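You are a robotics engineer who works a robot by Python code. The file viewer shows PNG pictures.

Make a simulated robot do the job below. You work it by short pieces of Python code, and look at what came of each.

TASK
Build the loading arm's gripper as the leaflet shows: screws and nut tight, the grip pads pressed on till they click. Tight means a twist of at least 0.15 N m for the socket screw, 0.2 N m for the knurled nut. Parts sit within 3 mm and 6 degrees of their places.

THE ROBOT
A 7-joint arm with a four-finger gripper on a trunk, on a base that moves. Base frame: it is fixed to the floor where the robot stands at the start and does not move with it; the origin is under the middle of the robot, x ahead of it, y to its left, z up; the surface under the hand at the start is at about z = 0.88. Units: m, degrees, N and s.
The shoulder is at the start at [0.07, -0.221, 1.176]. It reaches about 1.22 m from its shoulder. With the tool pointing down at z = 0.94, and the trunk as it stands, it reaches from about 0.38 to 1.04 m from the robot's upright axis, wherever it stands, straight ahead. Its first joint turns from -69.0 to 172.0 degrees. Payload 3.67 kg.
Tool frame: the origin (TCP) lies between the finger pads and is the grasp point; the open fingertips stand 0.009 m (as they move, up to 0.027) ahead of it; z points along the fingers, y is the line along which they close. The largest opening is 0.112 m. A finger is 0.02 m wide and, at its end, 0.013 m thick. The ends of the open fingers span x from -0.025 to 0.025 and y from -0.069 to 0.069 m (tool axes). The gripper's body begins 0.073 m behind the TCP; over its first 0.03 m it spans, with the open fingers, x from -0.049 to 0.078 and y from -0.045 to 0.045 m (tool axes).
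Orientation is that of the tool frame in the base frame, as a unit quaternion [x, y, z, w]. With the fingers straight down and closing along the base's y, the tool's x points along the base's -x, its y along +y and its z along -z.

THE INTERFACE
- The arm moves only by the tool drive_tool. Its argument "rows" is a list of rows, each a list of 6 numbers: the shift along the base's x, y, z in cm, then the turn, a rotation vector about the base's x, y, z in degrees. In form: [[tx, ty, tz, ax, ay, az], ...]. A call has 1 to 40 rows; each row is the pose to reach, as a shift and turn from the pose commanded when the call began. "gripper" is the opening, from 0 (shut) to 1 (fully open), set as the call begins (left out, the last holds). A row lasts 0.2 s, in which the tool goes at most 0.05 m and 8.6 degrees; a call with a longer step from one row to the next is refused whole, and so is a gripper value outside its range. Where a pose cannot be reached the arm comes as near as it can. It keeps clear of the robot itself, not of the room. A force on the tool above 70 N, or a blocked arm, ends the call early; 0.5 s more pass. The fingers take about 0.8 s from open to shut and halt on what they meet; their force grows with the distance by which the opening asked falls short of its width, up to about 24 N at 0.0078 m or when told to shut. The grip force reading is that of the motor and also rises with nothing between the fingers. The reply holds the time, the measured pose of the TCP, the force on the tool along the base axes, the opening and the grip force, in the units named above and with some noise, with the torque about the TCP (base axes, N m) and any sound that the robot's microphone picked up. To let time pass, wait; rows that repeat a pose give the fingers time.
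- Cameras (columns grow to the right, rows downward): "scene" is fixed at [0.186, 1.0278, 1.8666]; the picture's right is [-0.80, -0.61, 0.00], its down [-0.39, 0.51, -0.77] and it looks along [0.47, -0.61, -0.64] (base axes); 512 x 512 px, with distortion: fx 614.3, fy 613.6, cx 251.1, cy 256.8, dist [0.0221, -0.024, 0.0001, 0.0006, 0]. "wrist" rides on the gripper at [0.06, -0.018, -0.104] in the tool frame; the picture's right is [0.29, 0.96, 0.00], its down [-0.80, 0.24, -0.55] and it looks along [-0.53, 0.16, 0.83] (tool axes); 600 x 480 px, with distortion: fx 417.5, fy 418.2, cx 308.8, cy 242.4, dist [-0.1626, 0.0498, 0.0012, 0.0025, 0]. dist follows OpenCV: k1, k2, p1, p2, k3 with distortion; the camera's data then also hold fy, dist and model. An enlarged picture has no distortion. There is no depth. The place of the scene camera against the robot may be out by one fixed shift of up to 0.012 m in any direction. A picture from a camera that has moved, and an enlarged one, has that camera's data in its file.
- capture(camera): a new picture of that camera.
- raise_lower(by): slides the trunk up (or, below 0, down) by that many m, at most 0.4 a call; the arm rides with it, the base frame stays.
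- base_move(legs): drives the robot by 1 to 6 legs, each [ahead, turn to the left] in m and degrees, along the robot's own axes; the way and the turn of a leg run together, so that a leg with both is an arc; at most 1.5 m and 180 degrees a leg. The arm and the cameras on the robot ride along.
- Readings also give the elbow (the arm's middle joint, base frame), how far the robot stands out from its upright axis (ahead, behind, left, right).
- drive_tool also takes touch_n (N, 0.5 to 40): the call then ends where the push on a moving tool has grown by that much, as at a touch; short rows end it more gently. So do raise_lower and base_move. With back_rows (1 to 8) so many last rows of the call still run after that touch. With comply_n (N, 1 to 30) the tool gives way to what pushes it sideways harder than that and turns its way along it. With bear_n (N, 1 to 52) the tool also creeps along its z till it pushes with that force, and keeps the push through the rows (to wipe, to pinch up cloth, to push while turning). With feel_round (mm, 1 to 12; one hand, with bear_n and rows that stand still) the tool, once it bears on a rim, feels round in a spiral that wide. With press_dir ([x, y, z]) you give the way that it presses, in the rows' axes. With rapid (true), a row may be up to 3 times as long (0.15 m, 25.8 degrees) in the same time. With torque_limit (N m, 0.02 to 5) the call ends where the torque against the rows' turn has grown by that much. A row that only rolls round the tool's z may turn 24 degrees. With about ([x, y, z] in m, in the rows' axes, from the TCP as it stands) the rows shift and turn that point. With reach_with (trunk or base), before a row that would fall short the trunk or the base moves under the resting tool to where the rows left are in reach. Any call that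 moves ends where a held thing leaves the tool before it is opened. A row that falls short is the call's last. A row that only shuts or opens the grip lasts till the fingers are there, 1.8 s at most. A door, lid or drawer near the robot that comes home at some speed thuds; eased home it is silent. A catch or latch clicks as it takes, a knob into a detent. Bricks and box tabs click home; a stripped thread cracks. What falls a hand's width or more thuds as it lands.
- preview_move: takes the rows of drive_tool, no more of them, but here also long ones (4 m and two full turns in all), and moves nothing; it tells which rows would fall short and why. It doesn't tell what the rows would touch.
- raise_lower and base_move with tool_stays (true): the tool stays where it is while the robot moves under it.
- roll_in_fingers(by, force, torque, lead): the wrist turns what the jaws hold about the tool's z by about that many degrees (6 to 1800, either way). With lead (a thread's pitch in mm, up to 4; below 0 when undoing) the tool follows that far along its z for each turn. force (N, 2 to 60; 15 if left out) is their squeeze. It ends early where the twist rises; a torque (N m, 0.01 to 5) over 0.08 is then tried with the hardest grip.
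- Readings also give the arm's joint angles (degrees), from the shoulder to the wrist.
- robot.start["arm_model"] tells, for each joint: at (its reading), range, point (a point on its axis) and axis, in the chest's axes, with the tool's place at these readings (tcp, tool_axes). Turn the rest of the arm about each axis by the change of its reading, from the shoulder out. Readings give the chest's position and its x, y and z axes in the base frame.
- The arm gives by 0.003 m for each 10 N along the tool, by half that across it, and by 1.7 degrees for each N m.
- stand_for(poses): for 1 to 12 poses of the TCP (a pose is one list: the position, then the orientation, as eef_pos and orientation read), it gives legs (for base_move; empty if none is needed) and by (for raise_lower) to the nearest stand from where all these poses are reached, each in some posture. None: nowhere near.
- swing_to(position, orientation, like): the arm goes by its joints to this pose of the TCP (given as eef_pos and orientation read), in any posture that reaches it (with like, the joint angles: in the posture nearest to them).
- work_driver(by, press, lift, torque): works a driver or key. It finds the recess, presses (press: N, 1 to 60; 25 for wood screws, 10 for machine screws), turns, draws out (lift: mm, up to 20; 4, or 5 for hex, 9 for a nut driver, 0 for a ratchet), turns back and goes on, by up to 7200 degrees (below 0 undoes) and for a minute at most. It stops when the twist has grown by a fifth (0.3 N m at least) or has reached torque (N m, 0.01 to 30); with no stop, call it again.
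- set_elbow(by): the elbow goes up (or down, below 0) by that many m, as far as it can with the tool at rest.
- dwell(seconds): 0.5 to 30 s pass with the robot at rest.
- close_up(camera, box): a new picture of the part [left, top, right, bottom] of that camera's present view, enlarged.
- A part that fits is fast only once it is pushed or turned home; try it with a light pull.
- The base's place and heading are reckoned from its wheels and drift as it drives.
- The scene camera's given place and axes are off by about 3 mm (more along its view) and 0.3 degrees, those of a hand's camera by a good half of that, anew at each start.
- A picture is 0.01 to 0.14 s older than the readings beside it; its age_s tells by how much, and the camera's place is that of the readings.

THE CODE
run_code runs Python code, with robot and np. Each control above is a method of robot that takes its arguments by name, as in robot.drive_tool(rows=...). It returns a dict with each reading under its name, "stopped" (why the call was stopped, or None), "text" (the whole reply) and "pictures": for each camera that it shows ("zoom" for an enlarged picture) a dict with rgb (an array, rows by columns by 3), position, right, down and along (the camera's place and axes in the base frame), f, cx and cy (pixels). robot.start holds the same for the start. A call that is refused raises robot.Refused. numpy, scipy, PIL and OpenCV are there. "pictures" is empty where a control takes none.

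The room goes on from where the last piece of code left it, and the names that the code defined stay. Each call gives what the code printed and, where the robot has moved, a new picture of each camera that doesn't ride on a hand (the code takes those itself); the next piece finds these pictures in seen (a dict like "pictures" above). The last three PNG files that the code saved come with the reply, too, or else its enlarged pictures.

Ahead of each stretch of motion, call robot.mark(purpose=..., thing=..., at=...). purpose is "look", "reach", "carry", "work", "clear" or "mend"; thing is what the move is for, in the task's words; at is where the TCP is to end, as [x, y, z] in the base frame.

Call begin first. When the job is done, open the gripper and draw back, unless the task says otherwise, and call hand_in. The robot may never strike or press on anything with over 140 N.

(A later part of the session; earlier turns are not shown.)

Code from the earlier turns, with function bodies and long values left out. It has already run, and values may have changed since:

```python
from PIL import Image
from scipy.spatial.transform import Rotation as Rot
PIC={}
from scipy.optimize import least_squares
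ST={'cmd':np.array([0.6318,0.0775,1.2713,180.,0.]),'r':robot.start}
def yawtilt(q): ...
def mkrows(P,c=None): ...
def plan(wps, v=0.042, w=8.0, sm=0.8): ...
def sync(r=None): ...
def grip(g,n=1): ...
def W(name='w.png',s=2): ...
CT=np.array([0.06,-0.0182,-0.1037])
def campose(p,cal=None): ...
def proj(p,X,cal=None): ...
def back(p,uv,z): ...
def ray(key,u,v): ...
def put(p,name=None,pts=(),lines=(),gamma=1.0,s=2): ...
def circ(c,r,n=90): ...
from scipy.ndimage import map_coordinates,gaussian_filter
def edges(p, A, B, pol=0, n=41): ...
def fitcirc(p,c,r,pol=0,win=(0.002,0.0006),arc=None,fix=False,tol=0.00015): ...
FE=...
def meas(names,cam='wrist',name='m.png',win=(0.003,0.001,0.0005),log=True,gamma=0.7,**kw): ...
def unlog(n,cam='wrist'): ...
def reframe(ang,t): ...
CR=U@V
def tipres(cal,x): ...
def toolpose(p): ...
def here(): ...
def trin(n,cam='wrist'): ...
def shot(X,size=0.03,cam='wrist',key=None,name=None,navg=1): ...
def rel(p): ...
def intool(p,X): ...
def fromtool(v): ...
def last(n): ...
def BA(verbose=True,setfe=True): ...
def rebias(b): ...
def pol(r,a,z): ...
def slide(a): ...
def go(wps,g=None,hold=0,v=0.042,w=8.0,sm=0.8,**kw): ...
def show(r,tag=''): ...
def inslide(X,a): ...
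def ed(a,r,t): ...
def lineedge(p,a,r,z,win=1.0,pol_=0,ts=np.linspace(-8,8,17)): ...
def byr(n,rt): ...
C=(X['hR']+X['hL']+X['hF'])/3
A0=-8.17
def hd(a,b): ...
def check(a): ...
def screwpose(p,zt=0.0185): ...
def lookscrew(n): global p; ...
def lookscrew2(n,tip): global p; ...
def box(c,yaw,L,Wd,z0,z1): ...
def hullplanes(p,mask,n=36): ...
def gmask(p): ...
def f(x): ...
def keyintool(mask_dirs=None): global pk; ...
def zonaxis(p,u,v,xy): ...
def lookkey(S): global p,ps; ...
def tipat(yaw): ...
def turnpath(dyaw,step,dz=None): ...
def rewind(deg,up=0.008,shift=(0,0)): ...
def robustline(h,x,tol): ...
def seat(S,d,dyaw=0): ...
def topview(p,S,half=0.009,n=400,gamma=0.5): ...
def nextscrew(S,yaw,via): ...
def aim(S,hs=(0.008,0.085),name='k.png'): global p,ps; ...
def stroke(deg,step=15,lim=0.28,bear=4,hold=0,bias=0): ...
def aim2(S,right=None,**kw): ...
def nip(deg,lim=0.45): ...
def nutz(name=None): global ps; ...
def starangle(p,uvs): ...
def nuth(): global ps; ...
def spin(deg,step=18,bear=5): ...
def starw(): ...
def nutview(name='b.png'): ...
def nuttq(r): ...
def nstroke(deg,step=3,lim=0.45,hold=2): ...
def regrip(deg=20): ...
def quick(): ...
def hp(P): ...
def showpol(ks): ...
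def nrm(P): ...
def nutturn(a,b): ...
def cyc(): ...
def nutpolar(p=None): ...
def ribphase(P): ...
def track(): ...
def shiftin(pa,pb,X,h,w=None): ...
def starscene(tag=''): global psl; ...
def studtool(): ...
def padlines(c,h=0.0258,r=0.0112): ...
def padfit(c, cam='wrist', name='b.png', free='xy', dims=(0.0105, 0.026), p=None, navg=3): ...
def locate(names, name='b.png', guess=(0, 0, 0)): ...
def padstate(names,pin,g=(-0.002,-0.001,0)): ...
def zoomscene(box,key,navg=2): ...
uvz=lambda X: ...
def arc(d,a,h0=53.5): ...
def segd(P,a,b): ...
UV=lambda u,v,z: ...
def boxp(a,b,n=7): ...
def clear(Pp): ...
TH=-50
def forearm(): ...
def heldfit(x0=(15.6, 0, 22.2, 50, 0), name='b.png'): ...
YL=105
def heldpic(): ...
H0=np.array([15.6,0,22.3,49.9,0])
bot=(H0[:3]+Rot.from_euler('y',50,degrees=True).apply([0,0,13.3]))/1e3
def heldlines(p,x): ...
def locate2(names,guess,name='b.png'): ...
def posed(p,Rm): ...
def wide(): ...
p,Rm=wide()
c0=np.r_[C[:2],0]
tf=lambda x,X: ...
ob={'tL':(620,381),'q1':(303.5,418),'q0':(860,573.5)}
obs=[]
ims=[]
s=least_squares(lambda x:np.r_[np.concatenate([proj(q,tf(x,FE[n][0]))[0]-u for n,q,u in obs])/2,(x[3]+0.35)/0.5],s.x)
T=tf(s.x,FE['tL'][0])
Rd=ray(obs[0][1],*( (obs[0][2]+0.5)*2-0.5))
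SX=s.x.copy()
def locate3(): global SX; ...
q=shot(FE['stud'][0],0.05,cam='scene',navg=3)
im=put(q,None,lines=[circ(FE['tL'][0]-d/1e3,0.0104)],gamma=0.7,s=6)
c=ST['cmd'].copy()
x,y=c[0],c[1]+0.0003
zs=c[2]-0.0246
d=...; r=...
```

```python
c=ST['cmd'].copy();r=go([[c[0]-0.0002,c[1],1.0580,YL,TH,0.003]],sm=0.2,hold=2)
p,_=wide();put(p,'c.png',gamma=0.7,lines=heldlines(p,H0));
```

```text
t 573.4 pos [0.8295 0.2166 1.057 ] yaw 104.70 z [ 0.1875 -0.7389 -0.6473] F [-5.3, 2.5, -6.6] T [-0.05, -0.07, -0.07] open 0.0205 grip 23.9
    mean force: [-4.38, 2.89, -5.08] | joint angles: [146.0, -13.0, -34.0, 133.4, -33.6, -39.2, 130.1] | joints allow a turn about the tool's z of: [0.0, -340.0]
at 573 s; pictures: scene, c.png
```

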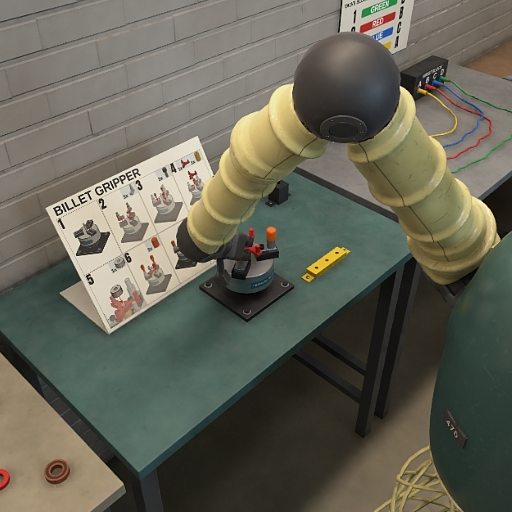

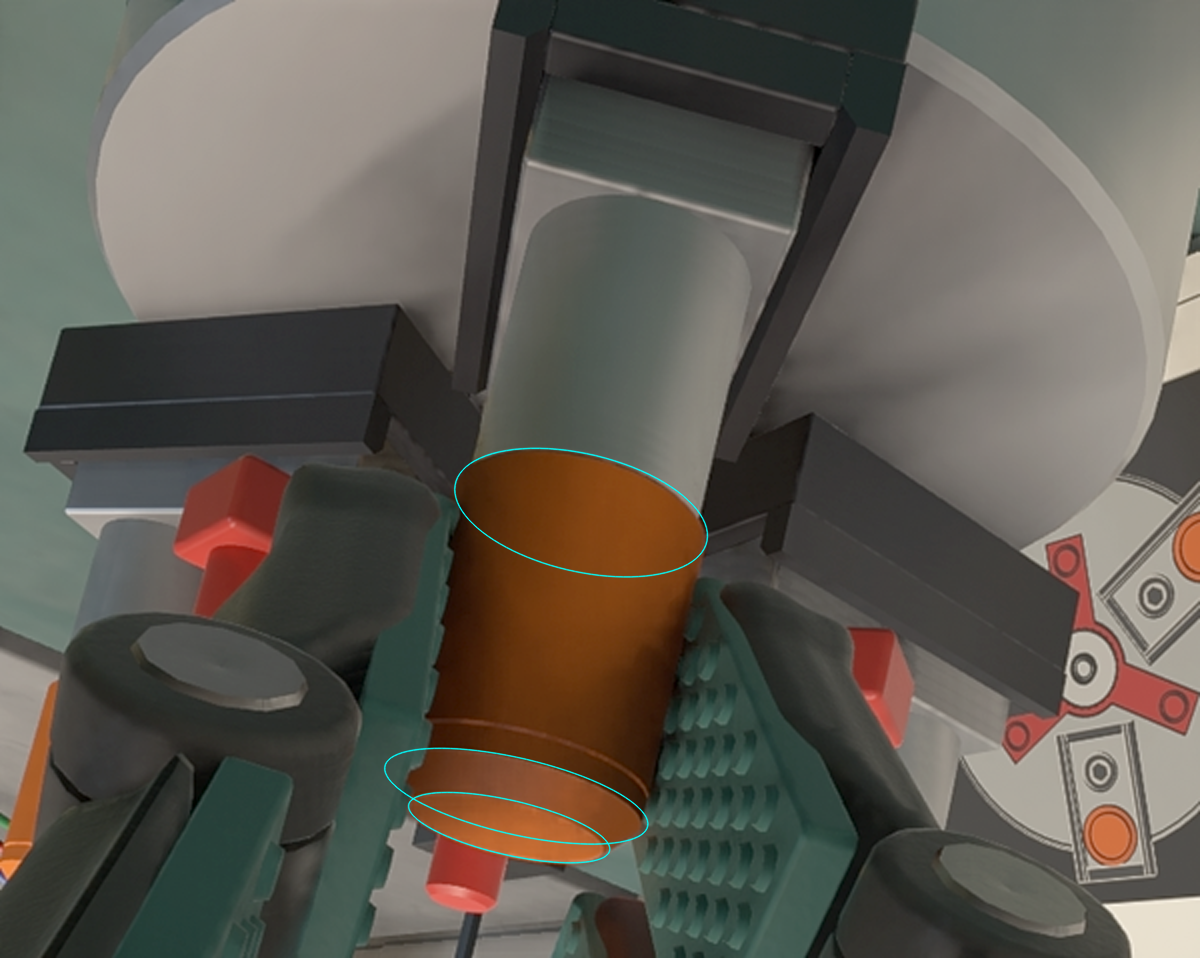

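```python
c=ST['cmd'].copy();robot.mark(purpose='clear',thing='grip pad',at=[0.84,0.21,1.22])
grip(0.036,2)
go([[c[0]-0.001,c[1]+0.006,c[2]+0.035,YL,-48,0.018]],sm=0.3)
r=go([[0.84,0.21,1.22,YL,-12]],g=0.112,sm=0.6,hold=1);here();W('w.png')
starscene();put(psl,'a.png');pf=zoomscene([0,0,512,512],'full2');put(pf,'b.png',gamma=0.8)
for n,X in [('leaflet corner',UV(931.9,595.1,0.8822)),('leaflet top',UV(1087,594.7,1.14))]: print(n,shiftin(PIC['full'],pf,X,12))
```

```text
grip t 575.0 pos [0.8298 0.2166 1.0567] yaw 104.81 z [ 0.1895 -0.7396 -0.6458] F [0.3, 0.1, -0.5] T [0.01, 0.0, -0.01] open 0.0356 grip 0.0
    mean force: [-0.7, 0.21, 0.0] | joint angles: [145.9, -13.0, -34.0, 133.3, -33.6, -39.2, 130.0] | joints allow a turn about the tool's z of: [0.0, -340.0]
 t 576.2 pos [0.8268 0.2237 1.0906] yaw 104.86 z [ 0.1861 -0.7186 -0.6701] F [0.7, 0.6, -0.4] T [0.02, 0.01, -0.06] open 0.0356 grip 0.1
    joint angles: [151.4, -12.8, -33.3, 132.8, -32.9, -43.0, 126.8] | joints allow a turn about the tool's z of: [0.0, -330.0]
 t 578.7 pos [0.8446 0.2121 1.2193] yaw 105.63 z [ 0.0475 -0.2007 -0.9785] F [-0.3, 0.8, -0.1] T [-0.01, -0.02, -0.01] open 0.1116 grip 0.0
    joint angles: [169.5, -8.9, -47.6, 124.8, 2.5, -53.2, 79.0] | joints allow a turn about the tool's z of: [30.0, -250.0]
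  here [ 844.13  211.   1219.54] yaw 105.61 z [ 0.0462 -0.2014 -0.9784] minus cmd [ 4.13  1.   -0.46] age 0.035
 t 578.7 {'hole': array([-0.072, -0.119]), 'tL': array([ 17.056, -10.42 ]), 'q0': array([-0.15 , -0.751]), 'q1': array([-0.638,  0.316]), 'arm1': array([-0.857,  0.461])}
leaflet corner [-0.065  0.009]
leaflet top [-0.024 -0.003]
at 579 s; pictures: scene, w.png, a.png, b.png
```

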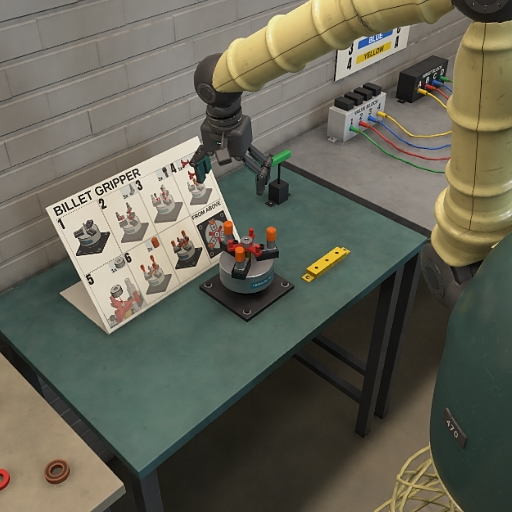

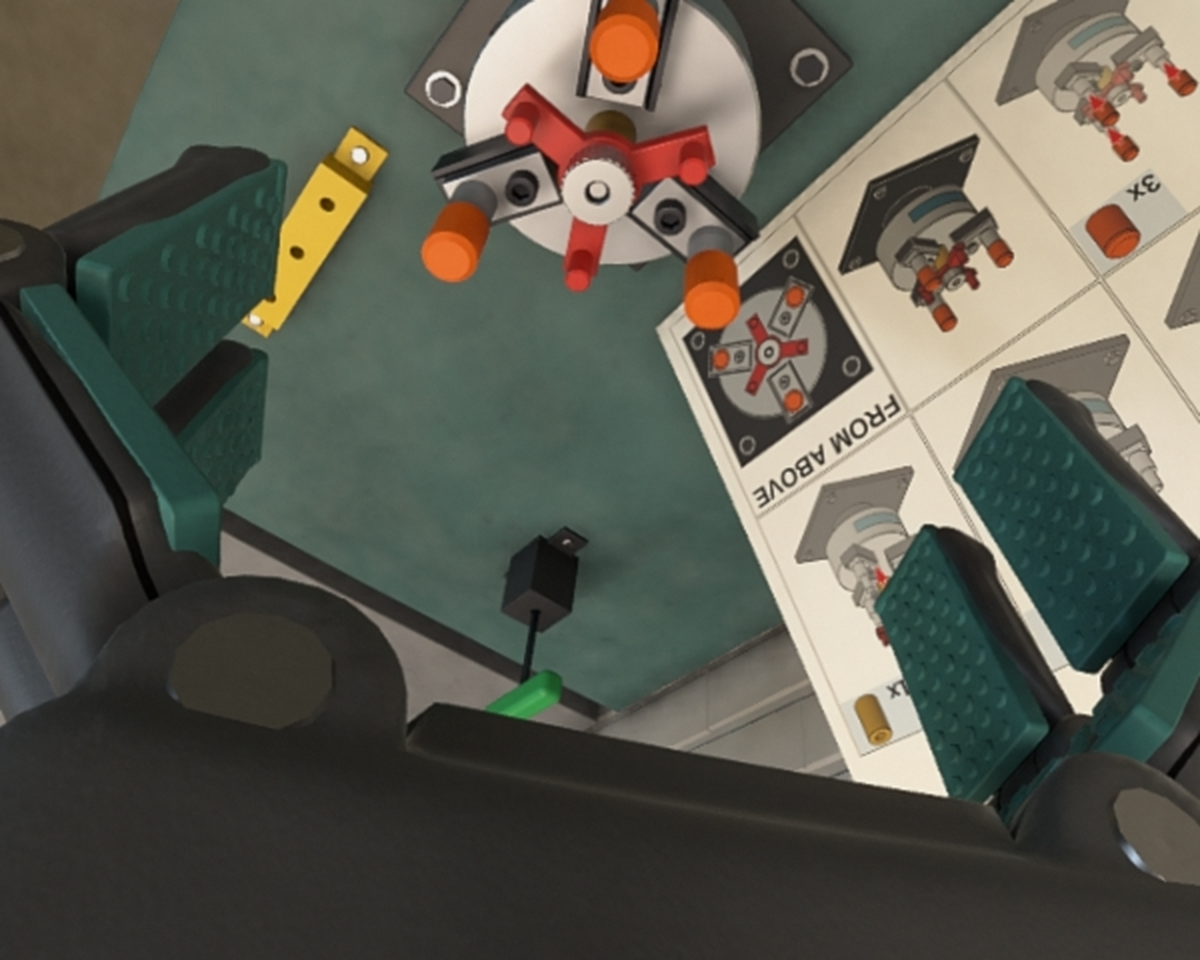

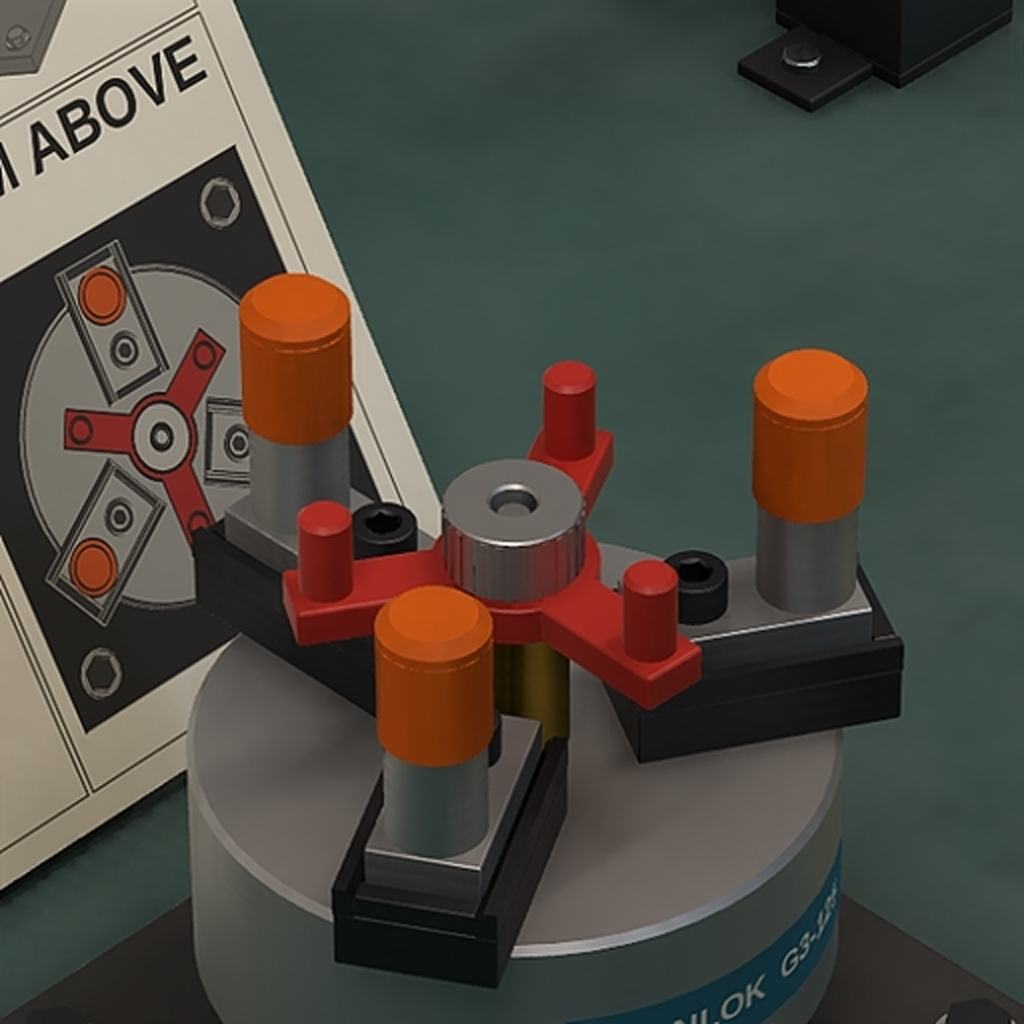

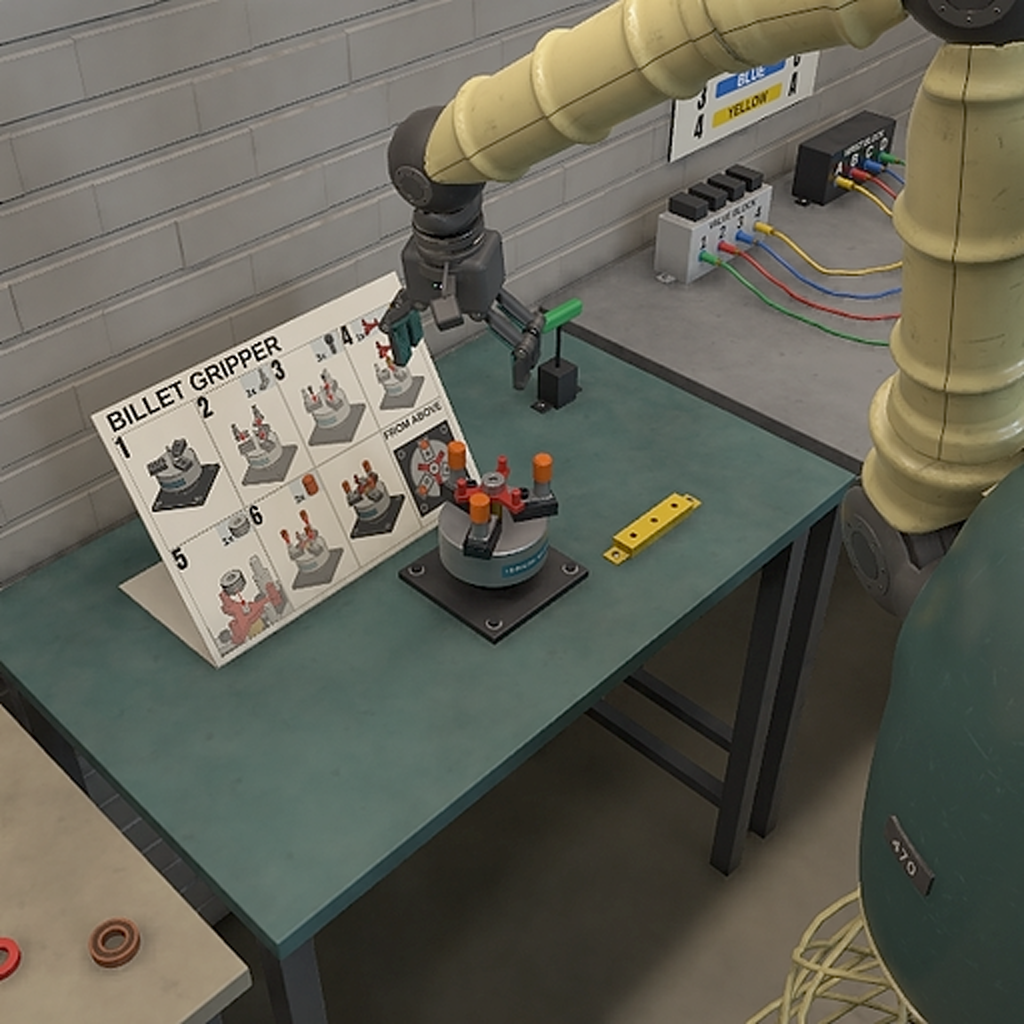

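```python
L=[]
for n in ['tF','tR','tL']:
    T=FE[n][0];L+=[circ(T-[0,0,0.022],0.0105),circ(T+[0,0,0.0043],0.0081)]
for k in range(3): L.append(circ(pol(0.036,A0+60+120*k,1.0297),0.004))
im=put(psl,None,lines=L,s=3);Image.fromarray(im[350:1300,300:1400]).save('a.png')
for n in ['tF','tR','tL']: padfit(FE[n][0]+[0,0,0.0043],cam='scene',p=psl,free='z',dims=(0.0105,0.0263),name=None)
```

```text
pad top [ 908.83  153.56 1043.76] r,h [10.5 26.3] inl 0.90 
pad top [ 816.88  116.52 1044.47] r,h [10.5 26.3] inl 0.85 
pad top [ 830.91  214.24 1045.19] r,h [10.5 26.3] inl 0.34
at 579 s; pictures: a.png
```

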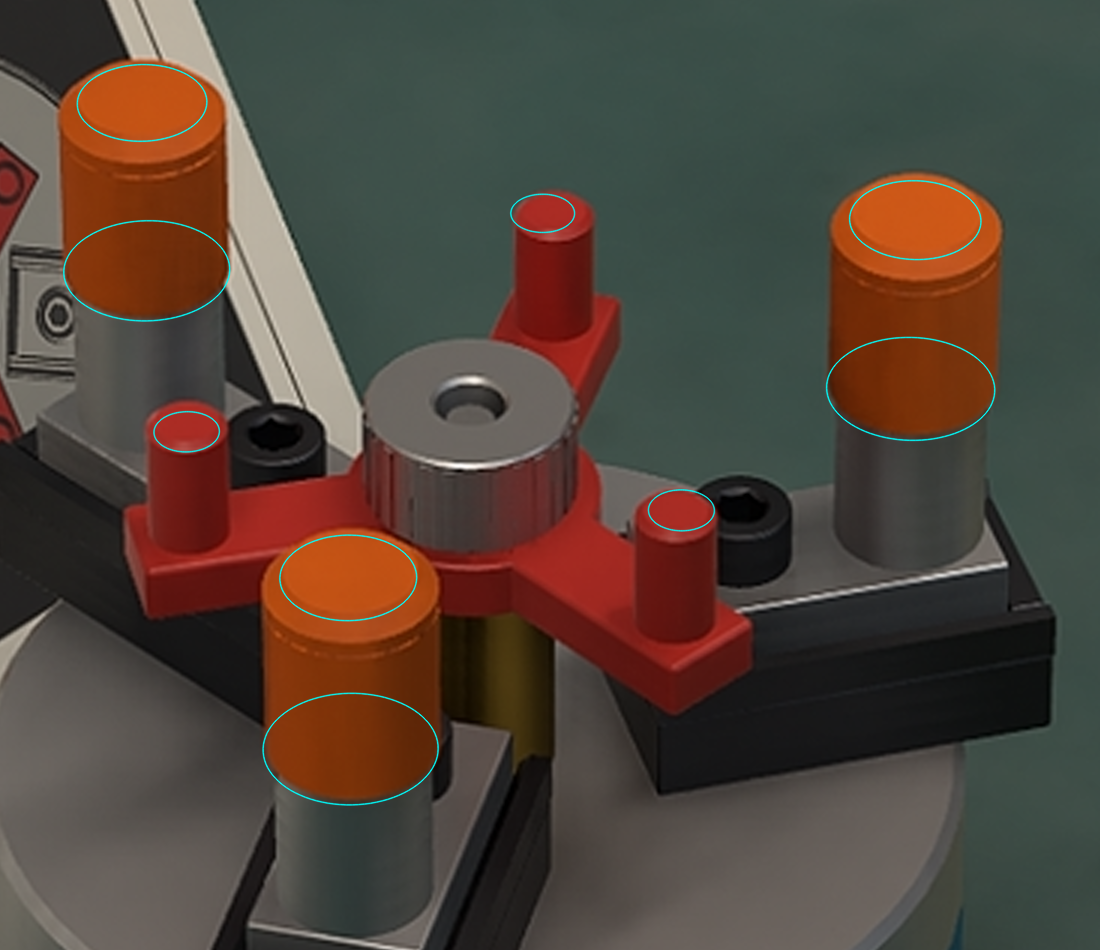

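Request:
hand_in()

```text
Handed in.
```

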